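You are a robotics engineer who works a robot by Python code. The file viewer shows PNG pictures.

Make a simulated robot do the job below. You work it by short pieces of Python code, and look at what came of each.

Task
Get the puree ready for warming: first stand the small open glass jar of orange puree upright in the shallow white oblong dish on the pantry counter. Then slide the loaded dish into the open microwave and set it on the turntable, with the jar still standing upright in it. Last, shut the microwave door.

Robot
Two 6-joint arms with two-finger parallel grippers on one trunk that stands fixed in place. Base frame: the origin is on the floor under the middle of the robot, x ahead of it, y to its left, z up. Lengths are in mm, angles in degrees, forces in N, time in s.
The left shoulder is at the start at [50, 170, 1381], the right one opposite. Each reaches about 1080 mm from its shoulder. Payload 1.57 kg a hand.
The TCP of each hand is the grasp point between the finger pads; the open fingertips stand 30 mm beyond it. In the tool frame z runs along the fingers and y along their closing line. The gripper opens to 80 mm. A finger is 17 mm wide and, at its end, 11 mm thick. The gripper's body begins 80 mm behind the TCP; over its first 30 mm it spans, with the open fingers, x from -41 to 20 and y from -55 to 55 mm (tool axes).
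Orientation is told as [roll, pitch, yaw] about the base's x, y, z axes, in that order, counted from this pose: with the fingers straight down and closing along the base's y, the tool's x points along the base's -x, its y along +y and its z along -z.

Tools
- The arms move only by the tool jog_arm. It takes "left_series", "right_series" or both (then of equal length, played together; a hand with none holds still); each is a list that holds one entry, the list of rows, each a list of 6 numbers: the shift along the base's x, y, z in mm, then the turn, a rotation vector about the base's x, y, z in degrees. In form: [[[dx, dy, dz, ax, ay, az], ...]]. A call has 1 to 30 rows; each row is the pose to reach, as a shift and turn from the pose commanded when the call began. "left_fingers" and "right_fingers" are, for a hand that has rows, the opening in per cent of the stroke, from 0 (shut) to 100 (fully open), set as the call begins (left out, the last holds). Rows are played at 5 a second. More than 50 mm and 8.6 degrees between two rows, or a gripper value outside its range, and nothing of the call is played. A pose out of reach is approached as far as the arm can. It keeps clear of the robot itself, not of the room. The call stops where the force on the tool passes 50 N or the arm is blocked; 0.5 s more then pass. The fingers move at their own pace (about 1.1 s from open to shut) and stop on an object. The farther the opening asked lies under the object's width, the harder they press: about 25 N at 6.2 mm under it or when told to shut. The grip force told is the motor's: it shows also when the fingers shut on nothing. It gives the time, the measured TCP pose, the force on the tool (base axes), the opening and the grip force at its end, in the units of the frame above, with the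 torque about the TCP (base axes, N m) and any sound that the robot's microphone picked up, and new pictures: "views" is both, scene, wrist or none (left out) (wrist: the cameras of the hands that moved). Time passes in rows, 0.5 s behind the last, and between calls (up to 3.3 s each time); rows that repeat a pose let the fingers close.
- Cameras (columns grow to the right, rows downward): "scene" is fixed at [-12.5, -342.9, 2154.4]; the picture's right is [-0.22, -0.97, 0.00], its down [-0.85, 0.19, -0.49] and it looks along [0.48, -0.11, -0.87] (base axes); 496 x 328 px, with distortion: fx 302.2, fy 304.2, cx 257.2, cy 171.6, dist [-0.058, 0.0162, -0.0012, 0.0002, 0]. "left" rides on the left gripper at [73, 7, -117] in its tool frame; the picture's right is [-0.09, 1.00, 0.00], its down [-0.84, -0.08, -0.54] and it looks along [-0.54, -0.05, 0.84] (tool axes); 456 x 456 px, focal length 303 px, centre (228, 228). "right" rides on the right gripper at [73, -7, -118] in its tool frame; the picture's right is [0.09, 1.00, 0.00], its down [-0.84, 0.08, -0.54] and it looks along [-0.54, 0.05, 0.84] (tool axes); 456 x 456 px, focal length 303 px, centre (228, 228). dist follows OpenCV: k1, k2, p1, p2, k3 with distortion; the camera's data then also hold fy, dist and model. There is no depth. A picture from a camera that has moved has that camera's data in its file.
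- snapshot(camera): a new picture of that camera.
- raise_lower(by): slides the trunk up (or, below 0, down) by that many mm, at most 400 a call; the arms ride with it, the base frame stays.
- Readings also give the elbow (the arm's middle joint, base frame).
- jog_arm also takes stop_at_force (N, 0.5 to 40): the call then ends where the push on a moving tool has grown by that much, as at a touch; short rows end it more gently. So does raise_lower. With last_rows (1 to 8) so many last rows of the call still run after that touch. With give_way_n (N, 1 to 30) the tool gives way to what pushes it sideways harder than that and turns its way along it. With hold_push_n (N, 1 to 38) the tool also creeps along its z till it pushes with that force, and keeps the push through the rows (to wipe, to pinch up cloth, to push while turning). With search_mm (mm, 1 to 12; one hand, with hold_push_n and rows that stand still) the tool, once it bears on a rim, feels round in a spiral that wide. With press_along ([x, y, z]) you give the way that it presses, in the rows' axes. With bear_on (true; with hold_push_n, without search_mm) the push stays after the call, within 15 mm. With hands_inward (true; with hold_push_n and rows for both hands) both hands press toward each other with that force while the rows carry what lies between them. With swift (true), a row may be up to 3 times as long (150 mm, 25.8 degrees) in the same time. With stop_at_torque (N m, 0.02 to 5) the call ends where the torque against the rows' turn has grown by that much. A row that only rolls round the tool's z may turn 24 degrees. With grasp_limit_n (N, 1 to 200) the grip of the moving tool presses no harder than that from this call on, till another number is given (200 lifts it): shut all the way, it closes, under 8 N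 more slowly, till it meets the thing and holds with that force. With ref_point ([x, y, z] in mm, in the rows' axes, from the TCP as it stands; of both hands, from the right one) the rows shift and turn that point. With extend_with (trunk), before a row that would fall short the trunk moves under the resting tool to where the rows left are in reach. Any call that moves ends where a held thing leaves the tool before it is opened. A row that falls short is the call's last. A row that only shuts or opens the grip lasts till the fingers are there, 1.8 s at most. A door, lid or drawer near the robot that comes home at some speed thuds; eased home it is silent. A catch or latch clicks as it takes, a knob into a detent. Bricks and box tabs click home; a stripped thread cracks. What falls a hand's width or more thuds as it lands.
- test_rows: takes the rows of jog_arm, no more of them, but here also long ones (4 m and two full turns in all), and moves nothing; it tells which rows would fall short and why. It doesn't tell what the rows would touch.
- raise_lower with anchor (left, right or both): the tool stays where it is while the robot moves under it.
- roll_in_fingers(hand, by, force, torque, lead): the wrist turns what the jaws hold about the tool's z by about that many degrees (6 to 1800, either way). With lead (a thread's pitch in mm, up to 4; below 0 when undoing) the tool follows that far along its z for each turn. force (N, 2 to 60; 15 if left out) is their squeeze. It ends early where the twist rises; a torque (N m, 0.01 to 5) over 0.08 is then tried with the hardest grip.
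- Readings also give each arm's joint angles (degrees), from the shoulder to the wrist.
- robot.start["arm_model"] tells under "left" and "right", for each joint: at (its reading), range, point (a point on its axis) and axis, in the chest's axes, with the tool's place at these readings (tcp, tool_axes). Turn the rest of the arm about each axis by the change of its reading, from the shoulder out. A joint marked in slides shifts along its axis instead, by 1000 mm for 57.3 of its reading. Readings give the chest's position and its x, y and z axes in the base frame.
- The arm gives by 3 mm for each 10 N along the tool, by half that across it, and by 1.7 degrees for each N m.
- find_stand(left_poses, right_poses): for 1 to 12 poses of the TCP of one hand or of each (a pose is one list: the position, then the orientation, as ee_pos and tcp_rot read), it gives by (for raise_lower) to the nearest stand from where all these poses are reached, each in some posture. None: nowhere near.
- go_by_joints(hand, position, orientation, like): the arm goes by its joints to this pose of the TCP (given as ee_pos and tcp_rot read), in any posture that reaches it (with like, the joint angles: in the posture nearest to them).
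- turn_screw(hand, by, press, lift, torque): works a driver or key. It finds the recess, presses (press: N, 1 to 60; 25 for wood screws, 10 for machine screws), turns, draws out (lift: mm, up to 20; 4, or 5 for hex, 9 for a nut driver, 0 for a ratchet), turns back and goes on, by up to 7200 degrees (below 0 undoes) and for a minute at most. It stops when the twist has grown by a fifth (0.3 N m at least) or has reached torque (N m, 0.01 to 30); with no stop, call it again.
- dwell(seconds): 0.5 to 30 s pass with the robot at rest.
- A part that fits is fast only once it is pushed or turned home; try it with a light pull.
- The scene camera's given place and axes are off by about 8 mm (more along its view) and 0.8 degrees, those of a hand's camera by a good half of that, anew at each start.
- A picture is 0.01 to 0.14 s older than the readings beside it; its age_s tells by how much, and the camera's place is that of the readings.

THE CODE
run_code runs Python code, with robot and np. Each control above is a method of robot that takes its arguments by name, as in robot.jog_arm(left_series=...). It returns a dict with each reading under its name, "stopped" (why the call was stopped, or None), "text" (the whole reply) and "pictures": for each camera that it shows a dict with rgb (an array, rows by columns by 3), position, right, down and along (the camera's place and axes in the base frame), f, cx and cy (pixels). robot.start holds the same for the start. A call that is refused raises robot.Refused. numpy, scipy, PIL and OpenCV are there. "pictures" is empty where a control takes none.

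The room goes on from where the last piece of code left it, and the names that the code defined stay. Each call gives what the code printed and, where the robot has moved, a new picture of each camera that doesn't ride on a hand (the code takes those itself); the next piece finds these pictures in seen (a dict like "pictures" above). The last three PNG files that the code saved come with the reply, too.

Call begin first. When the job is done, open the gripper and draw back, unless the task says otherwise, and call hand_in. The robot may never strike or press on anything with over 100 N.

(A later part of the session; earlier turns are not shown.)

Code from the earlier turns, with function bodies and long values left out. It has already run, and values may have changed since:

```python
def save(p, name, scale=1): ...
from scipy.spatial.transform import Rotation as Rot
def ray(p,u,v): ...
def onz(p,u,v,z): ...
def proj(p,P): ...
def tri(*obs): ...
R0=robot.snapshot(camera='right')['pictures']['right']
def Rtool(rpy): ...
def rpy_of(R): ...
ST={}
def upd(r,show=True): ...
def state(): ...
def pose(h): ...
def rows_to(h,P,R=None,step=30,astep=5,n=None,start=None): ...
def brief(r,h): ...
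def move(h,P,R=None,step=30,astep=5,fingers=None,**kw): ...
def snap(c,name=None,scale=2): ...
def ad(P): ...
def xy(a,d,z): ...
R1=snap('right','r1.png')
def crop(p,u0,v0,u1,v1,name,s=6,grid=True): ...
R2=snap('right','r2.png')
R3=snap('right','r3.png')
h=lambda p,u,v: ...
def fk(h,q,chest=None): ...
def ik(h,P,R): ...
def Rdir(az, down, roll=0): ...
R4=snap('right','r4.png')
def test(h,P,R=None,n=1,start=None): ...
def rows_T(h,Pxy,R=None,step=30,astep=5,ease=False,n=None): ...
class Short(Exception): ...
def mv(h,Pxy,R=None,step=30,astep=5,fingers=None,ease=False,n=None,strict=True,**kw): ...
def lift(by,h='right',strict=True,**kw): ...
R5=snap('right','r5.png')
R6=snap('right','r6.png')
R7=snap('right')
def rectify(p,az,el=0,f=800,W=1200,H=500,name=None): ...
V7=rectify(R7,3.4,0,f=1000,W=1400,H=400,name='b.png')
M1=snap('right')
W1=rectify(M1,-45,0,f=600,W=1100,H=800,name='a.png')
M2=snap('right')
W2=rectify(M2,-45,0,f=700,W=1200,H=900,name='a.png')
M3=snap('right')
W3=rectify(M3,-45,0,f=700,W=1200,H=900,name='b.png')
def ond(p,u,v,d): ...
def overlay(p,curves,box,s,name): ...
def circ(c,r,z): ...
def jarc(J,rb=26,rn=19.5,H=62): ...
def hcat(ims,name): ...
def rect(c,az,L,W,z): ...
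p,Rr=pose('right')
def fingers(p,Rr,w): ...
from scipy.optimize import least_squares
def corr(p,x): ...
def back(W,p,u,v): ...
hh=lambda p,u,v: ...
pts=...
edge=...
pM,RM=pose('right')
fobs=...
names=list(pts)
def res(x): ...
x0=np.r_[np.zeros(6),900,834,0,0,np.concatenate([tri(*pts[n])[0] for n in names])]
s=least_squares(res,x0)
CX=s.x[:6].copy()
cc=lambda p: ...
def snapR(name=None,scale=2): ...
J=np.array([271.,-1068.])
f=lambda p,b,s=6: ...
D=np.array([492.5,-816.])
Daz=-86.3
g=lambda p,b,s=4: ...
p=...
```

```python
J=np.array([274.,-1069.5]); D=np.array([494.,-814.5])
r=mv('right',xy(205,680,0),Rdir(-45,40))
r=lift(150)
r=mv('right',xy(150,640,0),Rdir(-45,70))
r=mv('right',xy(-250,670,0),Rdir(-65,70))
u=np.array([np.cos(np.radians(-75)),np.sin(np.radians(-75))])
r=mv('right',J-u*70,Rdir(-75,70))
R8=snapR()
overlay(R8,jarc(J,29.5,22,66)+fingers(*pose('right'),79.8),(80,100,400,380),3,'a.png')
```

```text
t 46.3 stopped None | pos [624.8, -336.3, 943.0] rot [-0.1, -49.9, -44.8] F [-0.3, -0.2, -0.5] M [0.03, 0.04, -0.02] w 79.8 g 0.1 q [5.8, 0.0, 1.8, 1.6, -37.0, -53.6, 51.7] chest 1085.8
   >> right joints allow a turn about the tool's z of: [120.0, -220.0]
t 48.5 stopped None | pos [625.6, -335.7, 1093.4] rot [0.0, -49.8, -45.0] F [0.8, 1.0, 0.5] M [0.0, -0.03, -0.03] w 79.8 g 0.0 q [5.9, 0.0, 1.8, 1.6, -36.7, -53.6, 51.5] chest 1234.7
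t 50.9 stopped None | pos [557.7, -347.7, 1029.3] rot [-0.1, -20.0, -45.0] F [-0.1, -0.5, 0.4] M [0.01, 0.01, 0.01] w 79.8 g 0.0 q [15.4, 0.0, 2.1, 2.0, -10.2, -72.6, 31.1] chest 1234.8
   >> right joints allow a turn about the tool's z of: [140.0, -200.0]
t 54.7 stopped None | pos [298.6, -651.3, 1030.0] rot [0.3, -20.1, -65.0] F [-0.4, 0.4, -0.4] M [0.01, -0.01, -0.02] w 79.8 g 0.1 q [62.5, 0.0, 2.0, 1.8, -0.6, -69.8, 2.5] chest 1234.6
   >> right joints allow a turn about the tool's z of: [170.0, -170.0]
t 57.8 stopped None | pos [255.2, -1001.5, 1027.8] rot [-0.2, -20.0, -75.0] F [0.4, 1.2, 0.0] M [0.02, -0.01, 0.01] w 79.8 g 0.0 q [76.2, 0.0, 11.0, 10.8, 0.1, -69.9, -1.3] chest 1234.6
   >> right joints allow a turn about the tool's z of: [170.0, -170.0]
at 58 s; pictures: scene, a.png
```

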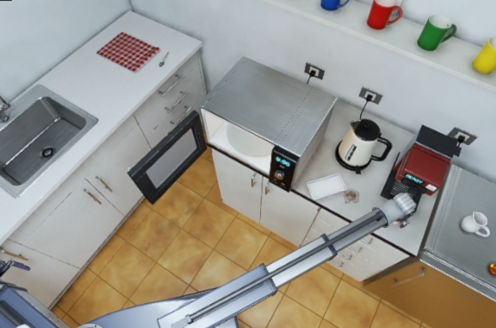

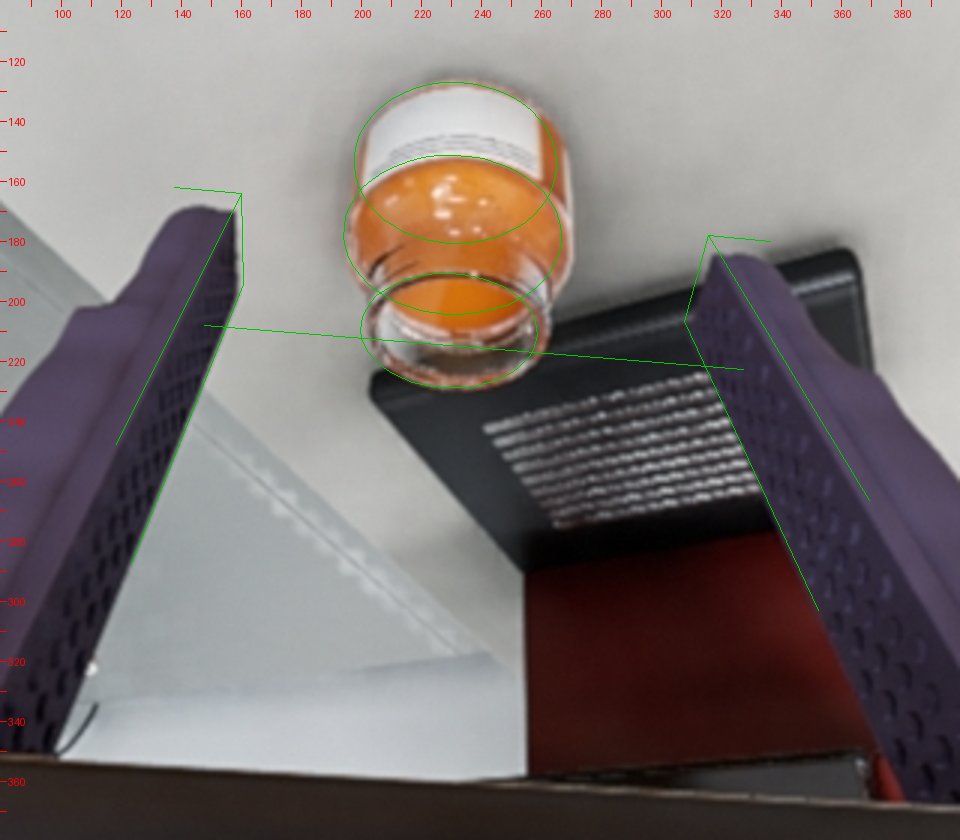

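```python
J=np.array([276.3,-1068.9])
r=mv('right',J-u*60,Rdir(-75,70))
r=lift(941-ST['right_ee_pos'][2],stop_at_force=6)
R9=snapR()
i1=overlay(R9,jarc(J,29.5,22,66)+fingers(*pose('right'),79.8),(100,120,380,380),3,None)
hcat([i1],'a.png')
```

```text
t 58.5 stopped None | pos [262.0, -1011.3, 1028.4] rot [-0.4, -20.0, -74.8] F [-0.2, -0.7, 0.5] M [0.01, 0.0, 0.0] w 79.8 g 0.0 q [75.9, 0.0, 11.3, 11.1, 0.0, -70.0, -1.0] chest 1235.2
   >> right joints allow a turn about the tool's z of: [170.0, -170.0]
t 64.5 stopped None | pos [261.2, -1011.1, 940.9] rot [-0.4, -20.0, -74.9] F [0.2, -0.1, 0.8] M [-0.02, 0.0, 0.01] w 79.8 g 0.1 q [75.9, 0.0, 11.3, 11.1, 0.0, -70.0, -1.0] chest 1147.3
at 64 s; pictures: scene, a.png
```

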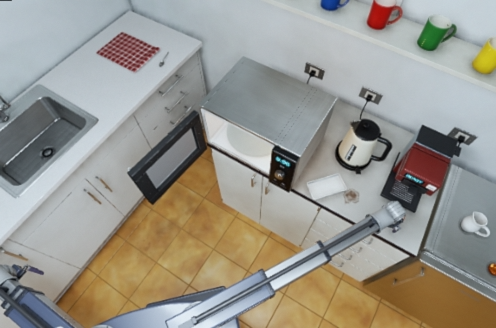

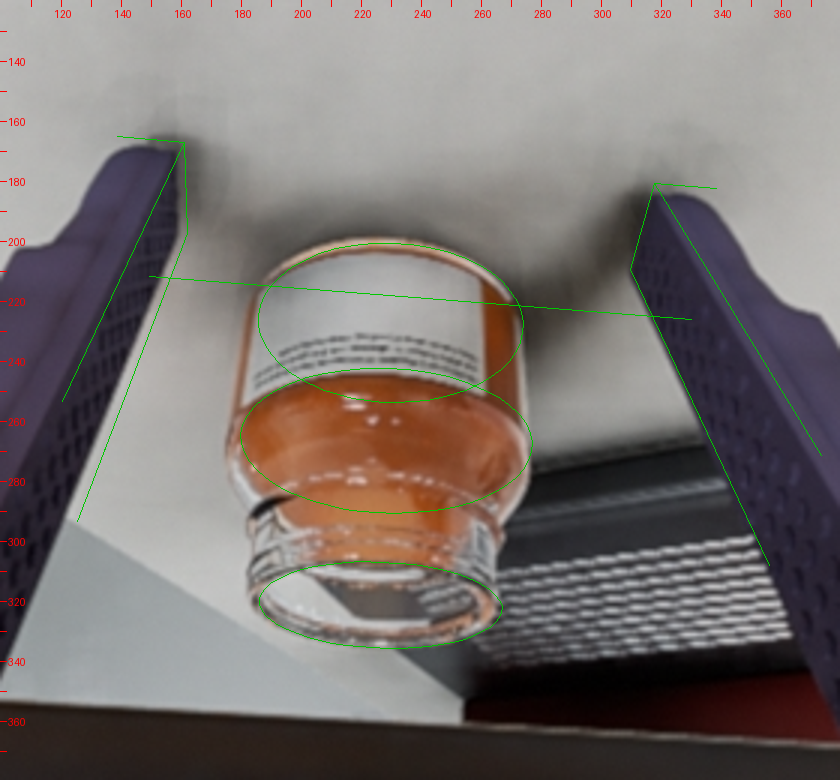

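```python
def grip(h,pct,n=8,**kw):
    r=upd(robot.jog_arm(**{h+'_series':[[[0,0,0,0,0,0]]*n],h+'_fingers':pct},**kw),False);brief(r,h);return r
def meanF(h='right',s=2):
    r=upd(robot.dwell(seconds=s),False);print('mean F',r[h+'_ft_force'],'M',r[h+'_moment'],'pos',r[h+'_ee_pos'],r[h+'_tcp_rot'],'w',r[h+'_gripper_width']);return np.array(r[h+'_ft_force'])
J=np.array([275.8,-1069.0])
r=mv('right',J-u*5.5,None,step=10,stop_at_force=4)
F0=meanF()
r=grip('right',0,n=10,grasp_limit_n=20)
meanF()
Ra=snapR()
Pg,Rg=pose('right')
r=lift(15,stop_at_force=10)
meanF()
Rb=snapR()
hcat([crop(Ra,130,40,340,300,None,3),crop(Rb,130,40,340,300,None,3)],'a.png')
```

```text
t 67.0 stopped None | pos [273.2, -1064.7, 940.5] rot [-0.3, -19.9, -74.8] F [0.7, 0.4, 0.2] M [-0.03, -0.01, 0.01] w 79.8 g 0.0 q [75.9, 0.0, 12.9, 12.7, 0.0, -70.1, -1.0] chest 1147.4
   >> right joints allow a turn about the tool's z of: [170.0, -170.0]
mean F [0.2, -0.8, 0.2] M [-0.04, -0.02, 0.03] pos [273.3, -1064.4, 940.6] [-0.3, -19.9, -74.8] w 79.8
t 72.0 stopped None | pos [272.7, -1064.4, 940.5] rot [0.2, -19.9, -75.1] F [-0.6, 0.9, -0.1] M [-0.01, 0.01, 0.01] w 58.1 g 19.5 q [76.1, 0.0, 12.8, 12.7, 0.6, -70.1, -1.1] chest 1147.4
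   >> right joints allow a turn about the tool's z of: [170.0, -170.0]
mean F [-0.2, -0.2, -0.2] M [-0.03, 0.04, -0.04] pos [272.7, -1064.4, 940.5] [0.2, -19.9, -75.1] w 58.1
t 75.4 stopped None | pos [273.5, -1063.9, 955.5] rot [0.3, -19.9, -75.1] F [-1.1, 0.6, -2.0] M [0.04, 0.02, -0.03] w 58.1 g 19.5 q [76.1, 0.0, 12.8, 12.7, 0.6, -70.1, -1.2] chest 1163.3
mean F [0.1, 0.0, -1.7] M [0.01, 0.0, 0.01] pos [273.5, -1063.9, 955.3] [0.3, -19.9, -75.1] w 58.1
at 77 s; pictures: scene, a.png
```

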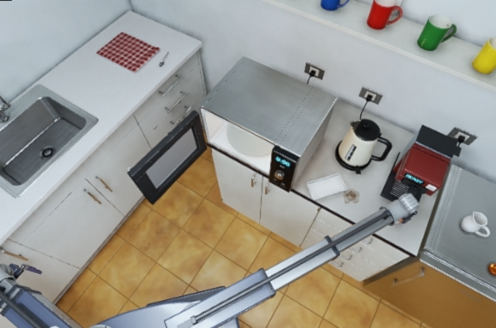

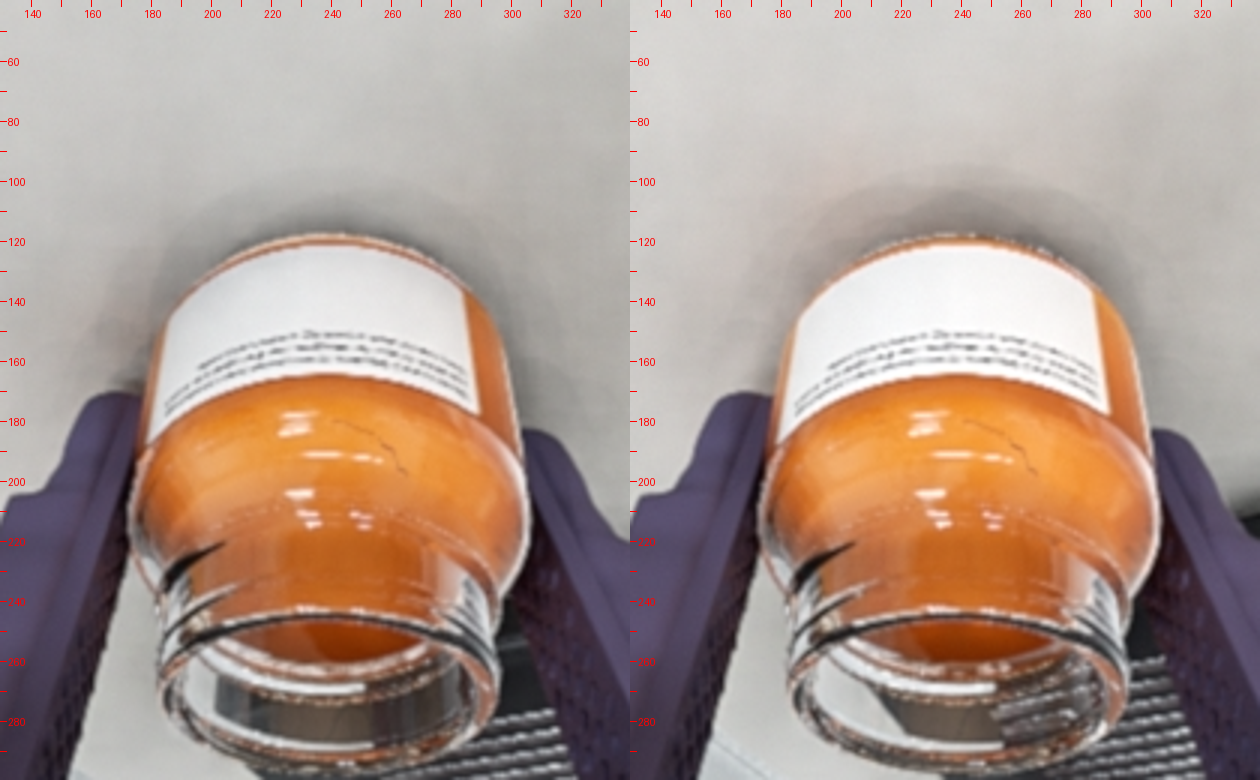

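```python
print('kettle front',ad(onz(cc(R1),390/2,495/2,900)),ad(onz(cc(R1),325/2,492/2,920)))
r=lift(35)
Rg0=Rg.copy()
def yawed(R,deg): return Rot.from_euler('z',deg,degrees=True).as_matrix()@R
Rp=yawed(Rg,3.7+75)
ud=np.array([np.cos(np.radians(Daz)),np.sin(np.radians(Daz))]); vd=np.array([-ud[1],ud[0]])
Jt=D+20*ud
r=mv('right',Jt-5.5*vd,Rp,step=18,astep=4,ease=True)
Rc_=snapR()
overlay(Rc_,[rect(D,Daz,167,85,921),rect(D,Daz,160,78,921),circ(Jt,29.5,903)],(0,0,456,300),3,'a.png')
```

```text
kettle front [-272.2 1073.4  900. ] [-328.5 1060.5  920. ]
t 78.3 stopped None | pos [274.2, -1063.8, 991.5] rot [0.3, -19.8, -75.1] F [-0.5, -0.1, -1.4] M [-0.02, 0.02, -0.02] w 58.1 g 19.6 q [76.0, 0.0, 12.8, 12.7, 0.6, -70.1, -1.1] chest 1198.7
t 84.6 stopped None | pos [489.8, -835.6, 991.2] rot [-0.1, -19.9, 3.3] F [0.2, -0.4, -2.1] M [-0.03, -0.01, -0.02] w 58.1 g 20.0 q [61.4, 0.0, 10.4, 10.3, 18.1, -81.6, -66.1] chest 1199.2
   >> right joints allow a turn about the tool's z of: [230.0, -100.0]
at 85 s; pictures: scene, a.png
```

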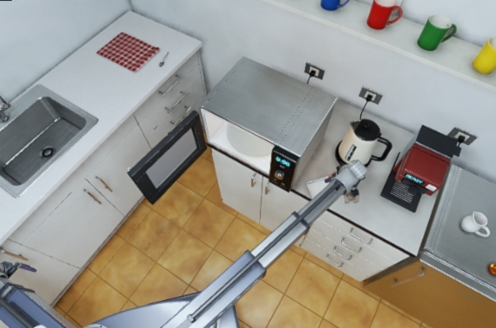

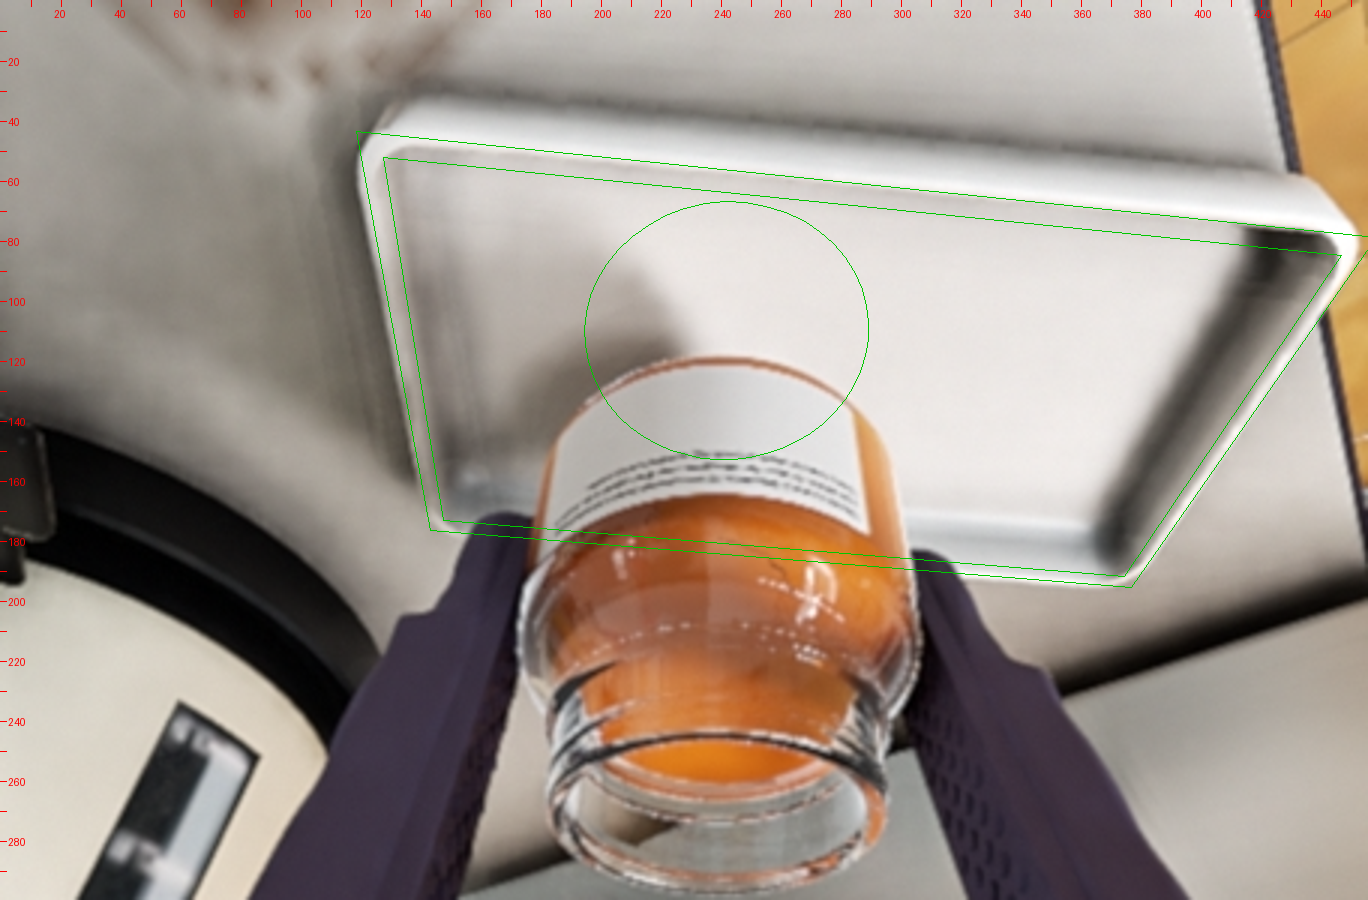

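```python
Jrel=Rg.T@(np.r_[J,900]-Pg)
def heldjar():
    p,Rr=pose('right'); b=p+Rr@Jrel
    return b,[circ(b,29.5,b[2]+2),circ(b,22,b[2]+66)]
r=mv('right',Jt-6.5*vd,None)
r=lift(-30,stop_at_force=3)
Rd=snapR(); b,c=heldjar();print(b)
i1=overlay(Rd,c+[rect(D,Daz,167,85,921)],(60,40,456,320),2,None)
r=lift(-13,strict=False,stop_at_force=2.5)
meanF()
Re=snapR(); b,c=heldjar();print(b)
i2=overlay(Re,c+[rect(D,Daz,167,85,921)],(60,40,456,320),2,None)
hcat([i1,i2],'a.png')
```

```text
t 85.6 stopped None | pos [488.8, -833.7, 990.7] rot [-0.1, -20.0, 3.3] F [0.1, -0.2, -2.0] M [0.0, 0.0, 0.03] w 58.1 g 19.5 q [61.4, 0.0, 10.4, 10.3, 18.1, -81.6, -66.1] chest 1199.1
   >> right joints allow a turn about the tool's z of: [230.0, -100.0]
t 88.0 stopped None | pos [488.7, -833.3, 961.6] rot [0.0, -19.7, 3.4] F [-0.3, -0.5, -1.6] M [-0.01, -0.02, 0.01] w 58.1 g 19.1 q [61.3, 0.0, 10.4, 10.3, 17.9, -81.6, -66.0] chest 1169.0
[ 493.7 -831.3  921.1]
t 89.3 stopped None | pos [488.4, -835.2, 948.4] rot [0.0, -19.8, 3.4] F [0.7, 0.4, -1.9] M [0.03, 0.0, -0.01] w 58.1 g 19.7 q [61.4, 0.0, 10.4, 10.3, 18.0, -81.6, -66.1] chest 1155.5
mean F [0.4, 0.5, -2.0] M [-0.03, 0.0, 0.0] pos [488.5, -835.1, 948.6] [0.0, -19.8, 3.4] w 58.1
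[ 493.6 -833.1  908.1]
at 91 s; pictures: scene, a.png
```

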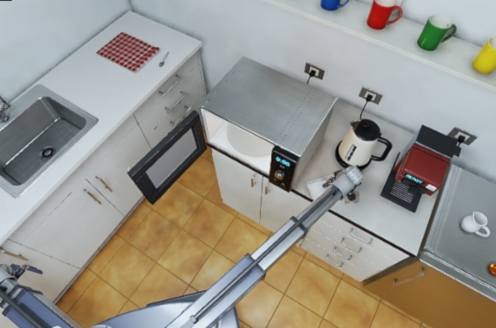

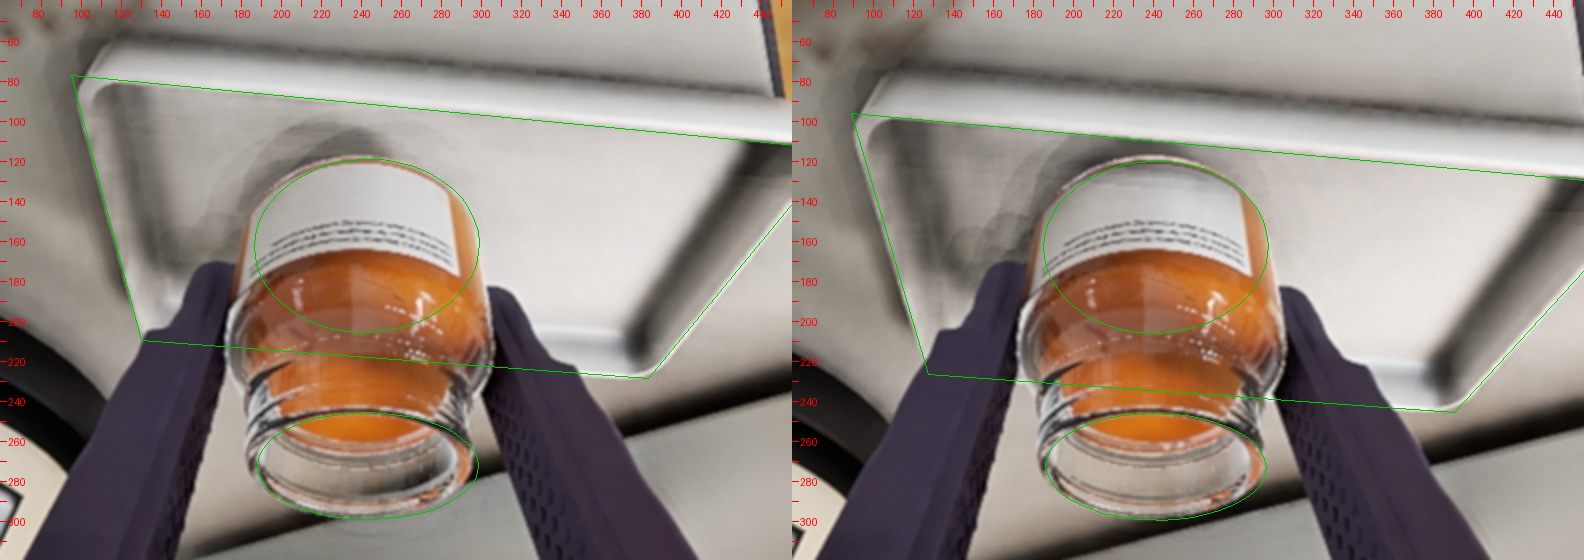

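```python
for i in range(6):
    r=lift(-2,strict=False,stop_at_force=2.5)
    F=meanF(s=1.5)
    if F[2]>-0.6: break
print(heldjar()[0])
```

```text
t 92.3 stopped None | pos [487.2, -834.4, 946.6] rot [0.0, -19.8, 3.4] F [-0.2, 0.1, -2.6] M [0.01, 0.0, -0.01] w 58.1 g 19.2 q [61.4, 0.0, 10.4, 10.3, 18.0, -81.6, -66.1] chest 1154.9
mean F [0.1, 0.2, -1.8] M [0.02, 0.01, 0.03] pos [487.6, -834.0, 946.6] [0.0, -19.8, 3.4] w 58.1
t 94.9 stopped the force on the tool changed by as much as was asked; the commanded pose is now the measured one | pos [488.4, -833.9, 944.2] rot [-0.1, -19.9, 3.4] F [0.6, 0.5, -1.5] M [-0.02, 0.0, 0.0] w 58.1 g 20.0 q [61.4, 0.0, 10.4, 10.2, 18.1, -81.6, -66.1] chest 1152.2
   >> stopped: the force on the tool changed by as much as was asked; the commanded pose is now the measured one
mean F [-0.4, 0.7, -2.4] M [0.0, 0.0, 0.03] pos [488.3, -833.9, 944.2] [0.0, -19.9, 3.3] w 58.1
t 97.4 stopped the force on the tool changed by as much as was asked; the commanded pose is now the measured one | pos [488.7, -834.3, 944.4] rot [0.0, -19.8, 3.3] F [0.1, 0.0, -1.6] M [0.02, 0.02, 0.0] w 58.1 g 20.4 q [61.4, 0.0, 10.4, 10.3, 18.0, -81.6, -66.1] chest 1152.5
   >> stopped: the force on the tool changed by as much as was asked; the commanded pose is now the measured one
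mean F [0.1, 0.3, -2.2] M [-0.01, 0.03, -0.03] pos [488.7, -834.3, 944.5] [0.0, -19.8, 3.3] w 58.1
t 99.8 stopped the force on the tool changed by as much as was asked; the commanded pose is now the measured one | pos [488.8, -835.3, 944.0] rot [0.0, -19.9, 3.3] F [0.0, 0.4, -1.6] M [0.03, -0.01, 0.01] w 58.1 g 19.5 q [61.4, 0.0, 10.4, 10.3, 18.1, -81.6, -66.1] chest 1152.2
   >> stopped: the force on the tool changed by as much as was asked; the commanded pose is now the measured one
mean F [0.4, -0.3, -2.2] M [-0.02, -0.03, 0.04] pos [488.9, -835.2, 944.2] [0.0, -19.9, 3.3] w 58.1
t 102.3 stopped the force on the tool changed by as much as was asked; the commanded pose is now the measured one | pos [489.2, -835.6, 944.2] rot [0.0, -19.8, 3.3] F [-0.3, -0.1, -2.6] M [-0.02, -0.01, -0.01] w 58.1 g 19.5 q [61.4, 0.0, 10.4, 10.3, 18.0, -81.6, -66.1] chest 1152.4
   >> stopped: the force on the tool changed by as much as was asked; the commanded pose is now the measured one
mean F [-0.4, -0.6, -1.5] M [0.01, 0.03, -0.01] pos [489.2, -835.5, 944.4] [0.0, -19.8, 3.3] w 58.1
t 104.7 stopped the force on the tool changed by as much as was asked; the commanded pose is now the measured one | pos [489.4, -836.6, 944.5] rot [0.0, -19.9, 3.3] F [0.1, -0.2, -2.0] M [0.0, 0.03, -0.01] w 58.1 g 20.3 q [61.4, 0.0, 10.4, 10.3, 18.1, -81.6, -66.1] chest 1152.2
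   >> stopped: the force on the tool changed by as much as was asked; the commanded pose is now the measured one
mean F [-0.3, -1.1, -1.9] M [-0.01, -0.01, 0.01] pos [489.4, -836.3, 944.7] [0.0, -19.9, 3.3] w 58.1
[ 494.5 -834.3  904.2]
at 106 s; pictures: scene
```

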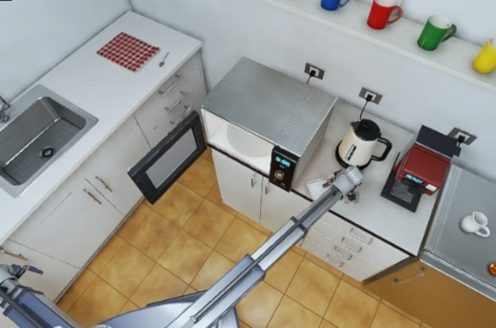

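```python
for i in range(3):
    r=lift(-1)
    F=meanF(s=1.5)
    if F[2]>-0.6: break
print(heldjar()[0])
if F[2]>-0.6:
    r=grip('right',90,n=6)
    meanF(s=1)
    Rf=snapR(); save(Rf,'a.png',2)
```

```text
t 106.7 stopped None | pos [488.8, -835.8, 944.9] rot [0.0, -19.8, 3.3] F [0.0, -0.5, -2.7] M [-0.01, -0.01, 0.0] w 58.1 g 19.6 q [61.4, 0.0, 10.4, 10.3, 18.0, -81.6, -66.0] chest 1152.2
mean F [0.4, 0.4, -2.3] M [0.01, 0.01, -0.01] pos [488.8, -835.8, 944.9] [0.0, -19.8, 3.3] w 58.1
t 109.0 stopped None | pos [489.2, -835.2, 945.2] rot [0.0, -20.1, 3.2] F [1.2, 0.0, 11.6] M [0.04, 0.04, -0.03] w 58.1 g 19.7 q [61.5, 0.0, 10.4, 10.3, 18.2, -81.6, -66.1] chest 1150.1
mean F [1.2, -0.4, 11.3] M [0.06, 0.04, -0.01] pos [489.1, -835.1, 945.2] [0.0, -20.1, 3.2] w 58.1
[ 494.4 -833.1  904.7]
t 112.8 stopped None | pos [490.4, -835.8, 942.8] rot [0.1, -20.1, 3.2] F [0.5, -0.6, -0.7] M [0.0, -0.04, 0.0] w 72.0 g 0.1 q [61.5, 0.0, 10.4, 10.3, 18.4, -81.6, -66.1] chest 1150.6
   >> right joints allow a turn about the tool's z of: [230.0, -100.0]
mean F [0.8, 0.2, 0.5] M [0.02, 0.01, -0.02] pos [490.4, -835.8, 942.8] [0.1, -20.1, 3.2] w 72.0
at 114 s; pictures: scene, a.png
```

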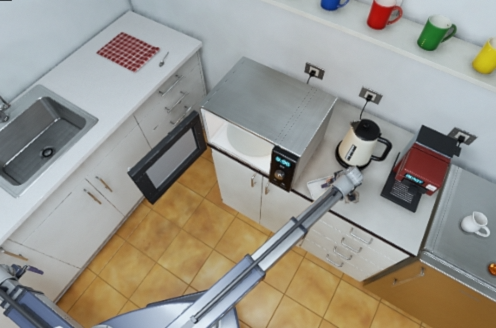

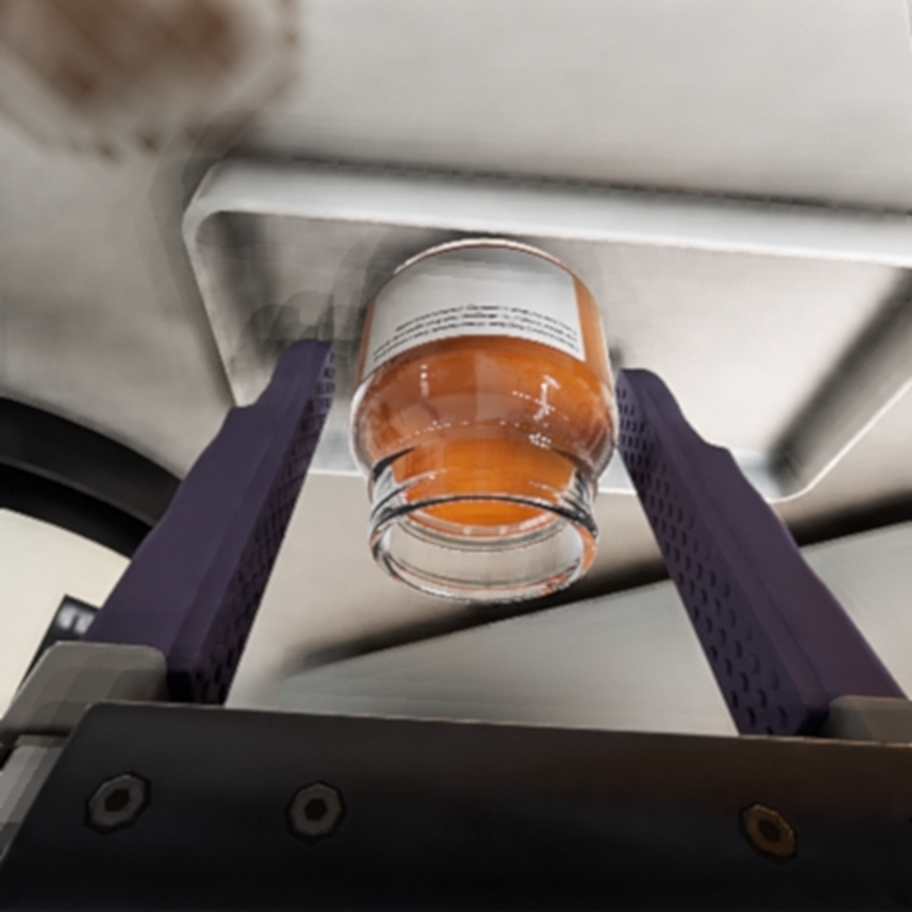

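```python
r=lift(60,stop_at_force=4)
Rg1=snapR()
r=lift(90)
Rg2=snapR()
def fkq(h,q1,r_,q5,q6,q7,chest):
    S=np.array([50,-169.5 if h=='right' else 170.5]); th=np.radians(-q1 if h=='right' else q1)
    o=np.array([np.cos(th),np.sin(th),0]); rt=np.array([np.sin(th),-np.cos(th),0])
    if h=='left': q5,q7=-q5,-q7
    R=np.c_[[0,0,-1],-rt,o]@Rot.from_euler('ZYZ',[q5,-q6,q7],degrees=True).as_matrix()
    return np.r_[S,chest]+o*r_+220*R[:,2],R
def curq(h):
    q=ST[h+'_joint angles']; k=ik(h,*pose(h)); s=min(k['wr'],key=lambda s:abs(s[0]-q[4])+abs(s[1]-q[5]))
    p,R=pose(h); W=p-220*R[:,2]; S=np.array([50,-169.5 if h=='right' else 170.5]); v=W[:2]-S
    return np.array([np.degrees(np.arctan2(v[1],v[0]))*(-1 if h=='right' else 1),np.linalg.norm(v),*s])
def qof(h,P,R,sol=0):
    k=ik(h,np.r_[P[:2],0],R); W=np.array(P[:2])-220*R[:2,2]; S=np.array([50,-169.5 if h=='right' else 170.5]); v=W-S
    return np.array([np.degrees(np.arctan2(v[1],v[0]))*(-1 if h=='right' else 1),np.linalg.norm(v),*k['wr'][sol]])
def mvq(h,qt,n,fingers=None,**kw):
    q0=curq(h); p0,Ra=fkq(h,*q0,0); rows=[]
    for i in range(1,n+1):
        p,R=fkq(h,*(q0+(np.array(qt)-q0)*i/n),0)
        rows.append([float(x) for x in np.r_[p-p0,Rot.from_matrix(R@Ra.T).as_rotvec(degrees=True)]])
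    t=robot.test_rows(**{h+'_series':[rows]})['text']
    if 'every row is in reach' not in t: raise Short(t)
    a={h+'_series':[rows]}
    if fingers is not None: a[h+'_fingers']=fingers
    r=upd(robot.jog_arm(**a,**kw),False); brief(r,h)
    if r['stopped'] or 'out of reach' in r['text']: raise Short(r['stopped'])
    return r
print(curq('right'),fkq('right',*curq('right'),ST['chest position'][2])[0])
Rpin=Rdir(Daz,30,180)
Pv=np.array([400,-770.])
qt=qof('right',Pv,Rpin);print(qt,qof('right',[452,-790],Rpin))
q0=curq('right')
for s in np.linspace(0,1,6):
    p,R=fkq('right',*(q0+(qt-q0)*s),ST['chest position'][2]); print(ad(p),ad(p-220*R[:,2]),ad(p+R@[73,0,-118]))
g=lambda p: overlay(p,[rect(D,Daz,167,85,921),rect(D,Daz,160,78,921),circ([494.5,-833.5],29.5,906),circ([494.5,-833.5],22,970.5)],(80,0,456,260),2,None)
hcat([g(Rg1),g(Rg2)],'a.png')
```

```text
t 118.0 stopped None | pos [489.4, -836.8, 1001.9] rot [0.1, -20.2, 3.2] F [-0.3, 1.1, -0.8] M [0.02, -0.01, 0.01] w 72.0 g 0.0 q [61.5, 0.0, 10.4, 10.3, 18.4, -81.6, -66.2] chest 1209.6
t 119.6 stopped None | pos [489.3, -835.1, 1092.5] rot [0.1, -20.1, 3.2] F [0.2, 0.7, 0.6] M [0.01, 0.01, -0.03] w 72.0 g 0.1 q [61.5, 0.0, 10.4, 10.3, 18.3, -81.6, -66.1] chest 1299.7
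[ 61.5 762.6  18.3 -81.6 -66.1] [ 489.2 -835.3 1093.1]
[  50.5  531.5  -45.3  -45.3 -124.8] [  47.8  580.6  -47.1  -47.3 -122.2]
[-244.7  936.6 1093.1] [-301.1  886.4 1299.7] [-326.1  864.  1178.8]
[-256.3  912.  1088.9] [-261.6  849.3 1299.7] [-323.9  846.6 1190.9]
[-267.8  888.9 1098.6] [-225.2  810.4 1299.7] [-315.7  831.1 1215.3]
[-274.8  867.6 1120.8] [-192.1  769.8 1299.7] [-296.5  816.1 1247.9]
[-273.5  847.5 1152.5] [-162.3  727.6 1299.7] [-263.7  799.3 1282.3]
[-261.5  827.5 1189.7] [-135.9  684.2 1299.7] [-218.2  778.  1311.9]
at 120 s; pictures: scene, a.png
```

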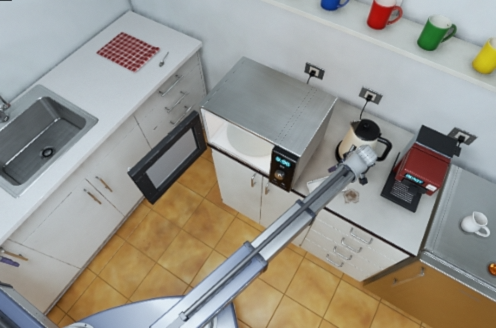

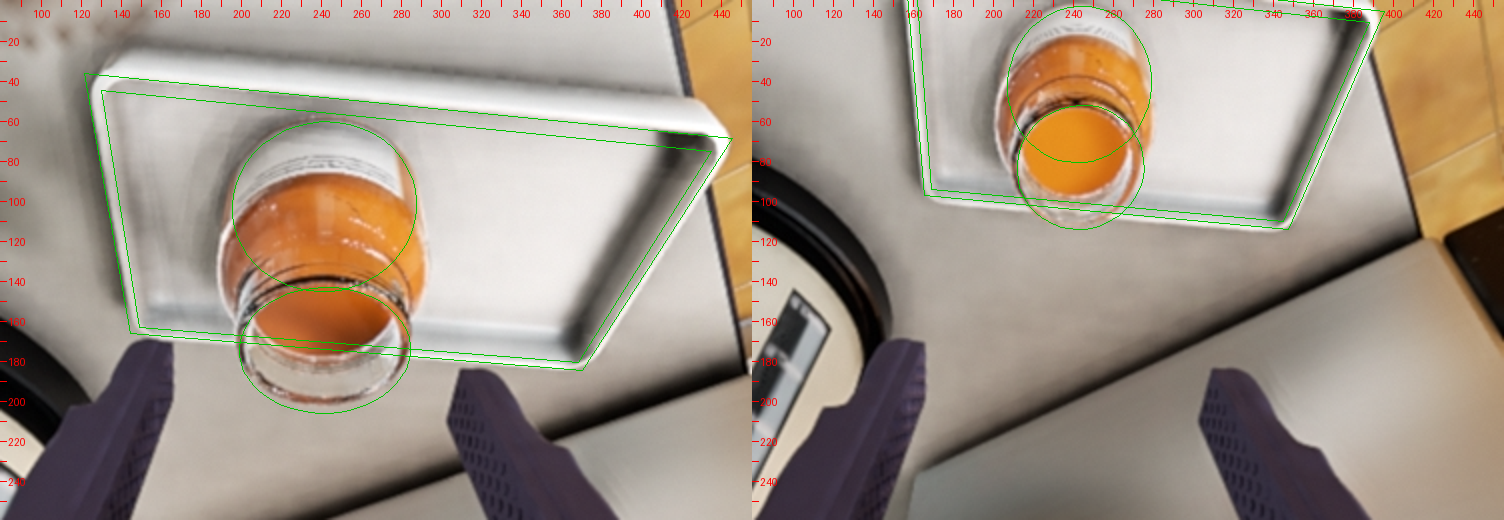

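```python
r=mvq('right',qt,24,fingers=25)
r=mv('right',[440,-775],Rpin)
r=lift(-120,stop_at_force=5)
Rh=snapR()
def dishc(D,Daz,z0=900): return [rect(D,Daz,167,85,z0+21),rect(D,Daz,160,78,z0+21)]
im=overlay(Rh,dishc(D,Daz)+fingers(*pose('right'),ST['right_gripper_width']),(0,0,456,380),2,'a.png')
crop(robot.snapshot(camera='scene')['pictures']['scene'],230,120,380,260,'b.png',7)
```

```text
t 124.9 stopped None | pos [401.6, -769.8, 1191.0] rot [0.4, 60.0, 94.3] F [1.4, 0.8, 0.9] M [0.02, -0.01, 0.01] w 19.7 g 0.0 q [50.4, 0.0, 3.8, 3.7, -45.5, -45.5, -124.9] chest 1300.5
   >> right joints allow a turn about the tool's z of: [290.0, -40.0]
t 125.7 stopped None | pos [438.2, -774.7, 1190.8] rot [-0.7, 60.3, 92.7] F [0.3, -0.5, -0.3] M [-0.01, 0.03, 0.01] w 19.7 g 0.0 q [47.6, 0.0, 4.6, 4.5, -47.6, -47.5, -121.3] chest 1300.5
   >> right joints allow a turn about the tool's z of: [290.0, -50.0]
t 133.7 stopped None | pos [439.8, -775.1, 1070.3] rot [-0.7, 60.1, 92.8] F [-0.9, 0.0, 0.2] M [-0.01, 0.02, 0.0] w 19.7 g 0.0 q [47.7, 0.0, 4.6, 4.5, -47.4, -47.5, -121.4] chest 1180.8
at 134 s; pictures: scene, a.png, b.png
```

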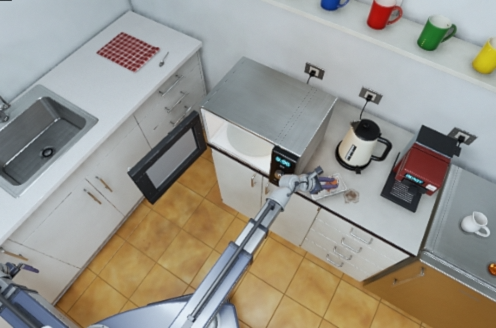

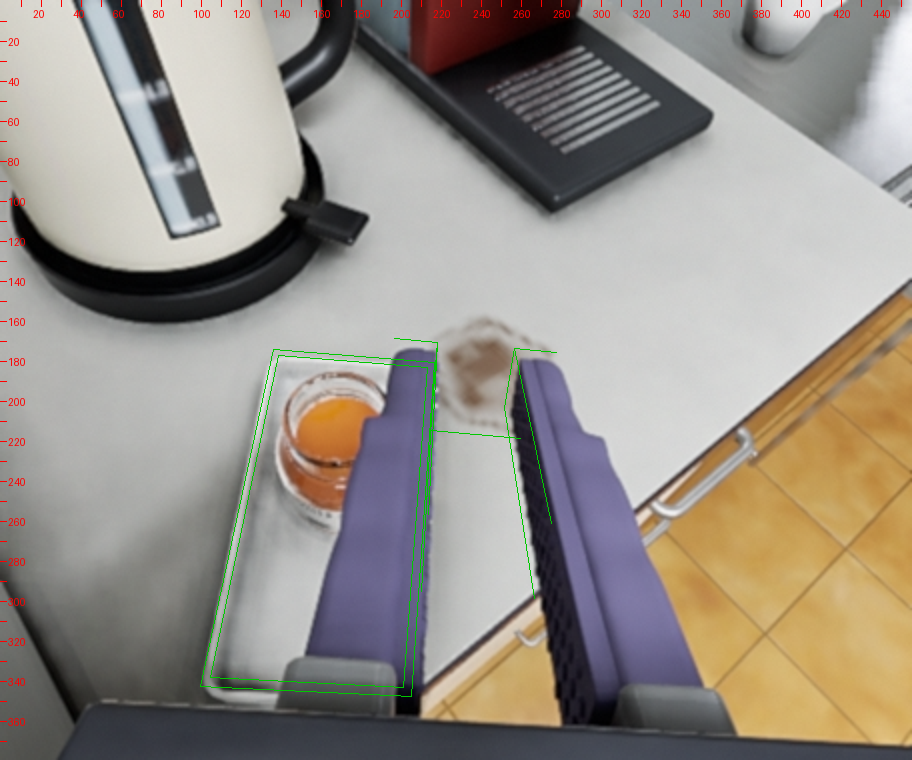

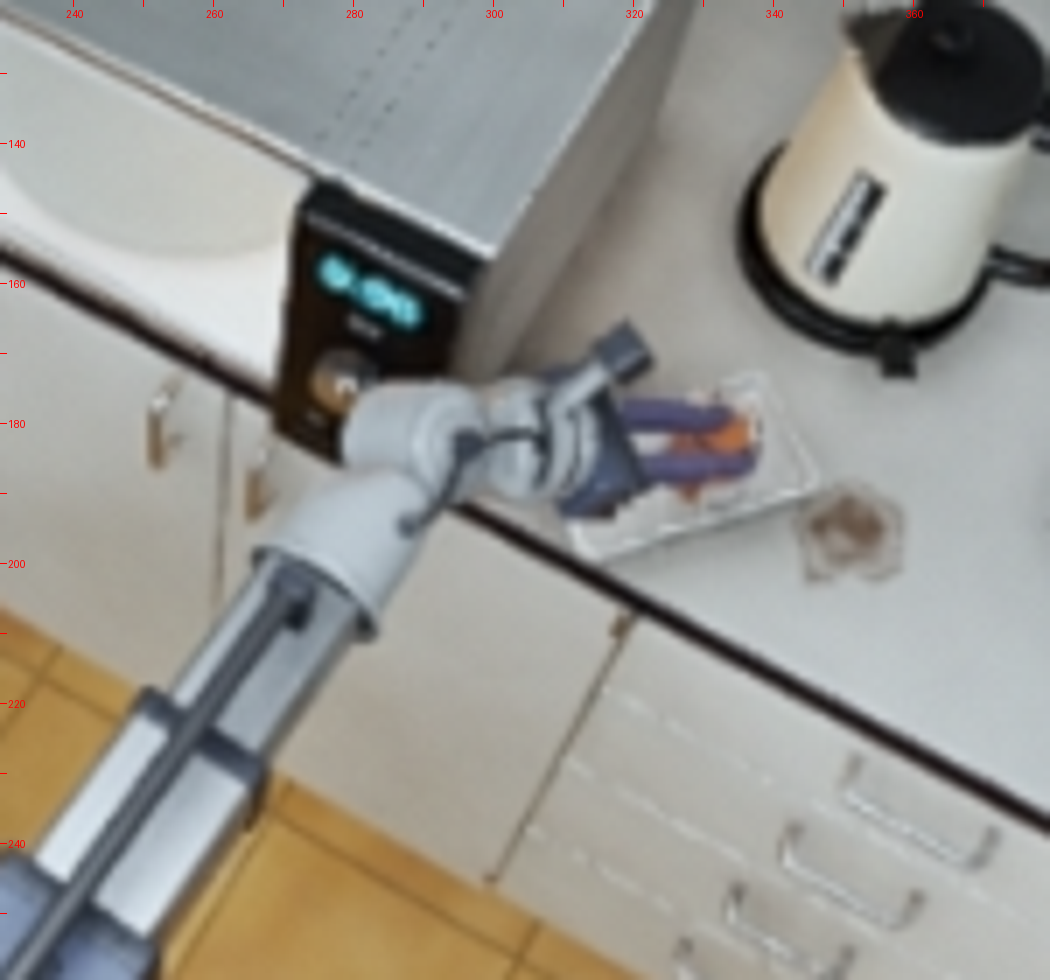

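```python
P,e=tri((cc(R0),428/2,593/2),(cc(R1),872/2,242/2));print('knob face',P,ad(P),e)
P2,e=tri((cc(R0),362/2,409/2),(cc(R1),667/2,216/2),(cc(R3),707/2,27/2));print('panel corner',P2,ad(P2),e)
tip=D-41*vd+ud*(-9)
T=tip-ud*26
Wp=tip-ud*216.5
print('tip',tip,'TCP',T,'wrist',Wp,ad(np.r_[Wp,0]),'to knob face',np.linalg.norm(Wp-P[:2]),'corner lateral',(P2[:2]-tip)@vd,'behind tip',(P2[:2]-tip)@ud)
hcat([crop(R0,170,200,260,370,None,5),crop(R1,320,90,456,250,None,5)],'a.png')
```

```text
knob face [ 522.9 -584.2 1063.7] [ -43.3  782.9 1063.7] [0.4, 0.4]
panel corner [ 506.3 -634.3  915.3] [-90.5 806.5 915.3] [0.6, 1.0, 0.8]
tip [ 452.5 -808.2] TCP [ 450.8 -782.2] wrist [ 438.5 -592.1] [-108.6  728.8    0. ] to knob face 84.77821603757646 corner lateral 64.92340500865828 behind tip -170.07169960893674
at 134 s; pictures: a.png
```

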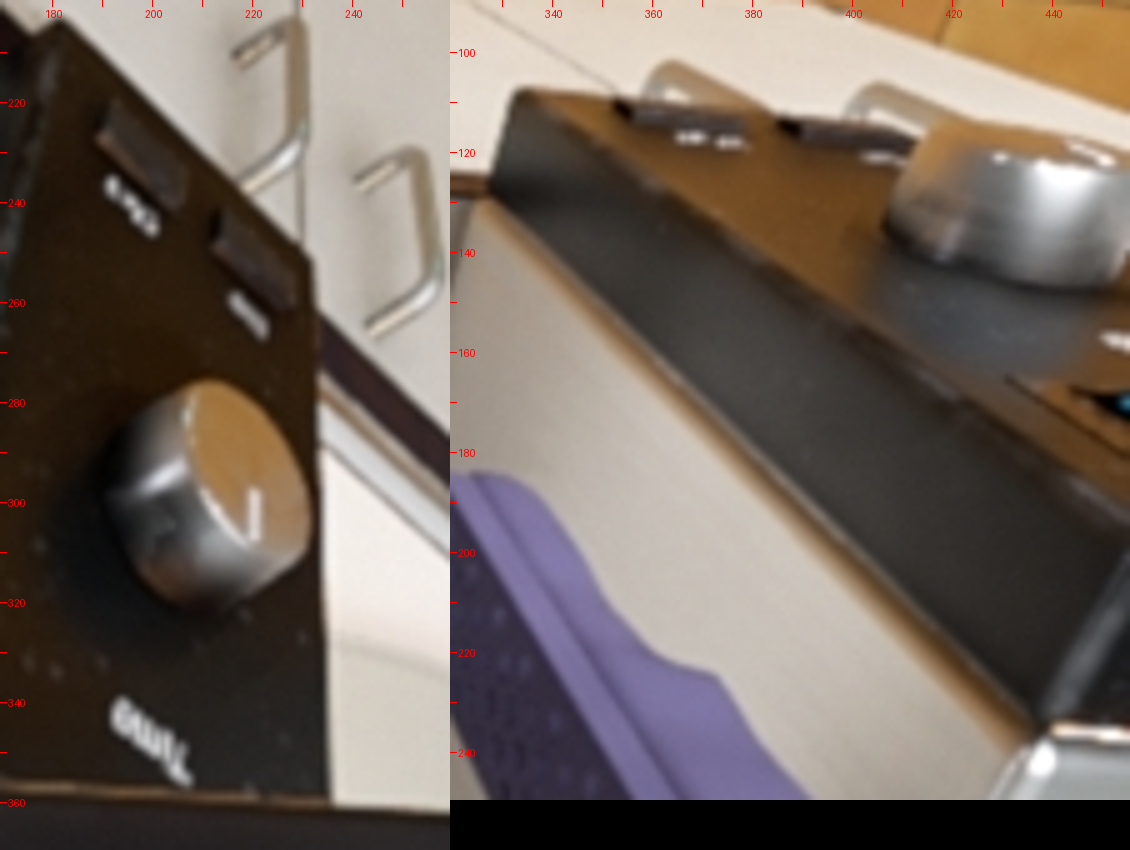

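```python
def axes(h='right'):
    p,R=pose(h); z=R[:,2]; y=R[:,1]
    print('heading',round(np.degrees(np.arctan2(z[1],z[0])),2),'down',round(np.degrees(np.arcsin(-z[2])),2),'y tilt',round(np.degrees(np.arcsin(y[2])),2),'y heading',round(np.degrees(np.arctan2(y[1],y[0])),2),'tip',p+27.5*z)
axes()
r=mv('right',T-1.0*vd,Rpin,step=6);axes()
r=lift(-112,stop_at_force=4);axes()
Ri=snapR()
im=overlay(Ri,dishc(D,Daz)+fingers(*pose('right'),ST['right_gripper_width']),(40,0,340,380),3,'a.png')
crop(robot.snapshot(camera='scene')['pictures']['scene'],230,120,380,260,'b.png',7)
```

```text
heading -86.39 down 29.9 y tilt -0.35 y heading -176.59 tip [ 441.3 -798.9 1056.6]
t 134.7 stopped None | pos [449.7, -782.4, 1071.0] rot [0.1, 59.9, 94.1] F [-0.4, 0.8, 0.2] M [0.0, 0.02, 0.0] w 19.7 g 0.0 q [47.5, 0.0, 5.0, 4.9, -47.2, -47.6, -122.1] chest 1180.8
   >> right joints allow a turn about the tool's z of: [290.0, -50.0]
heading -86.02 down 30.1 y tilt 0.05 y heading -175.99 tip [ 451.4 -806.1 1057.2]
t 142.2 stopped None | pos [447.3, -782.8, 959.4] rot [0.3, 59.7, 94.1] F [-0.5, -0.1, -0.7] M [-0.03, -0.01, -0.02] w 19.7 g 0.0 q [47.6, 0.0, 5.0, 4.9, -47.1, -47.5, -122.2] chest 1068.6
heading -86.25 down 30.3 y tilt 0.15 y heading -176.16 tip [ 448.9 -806.5  945.5]
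at 142 s; pictures: scene, a.png, b.png
```

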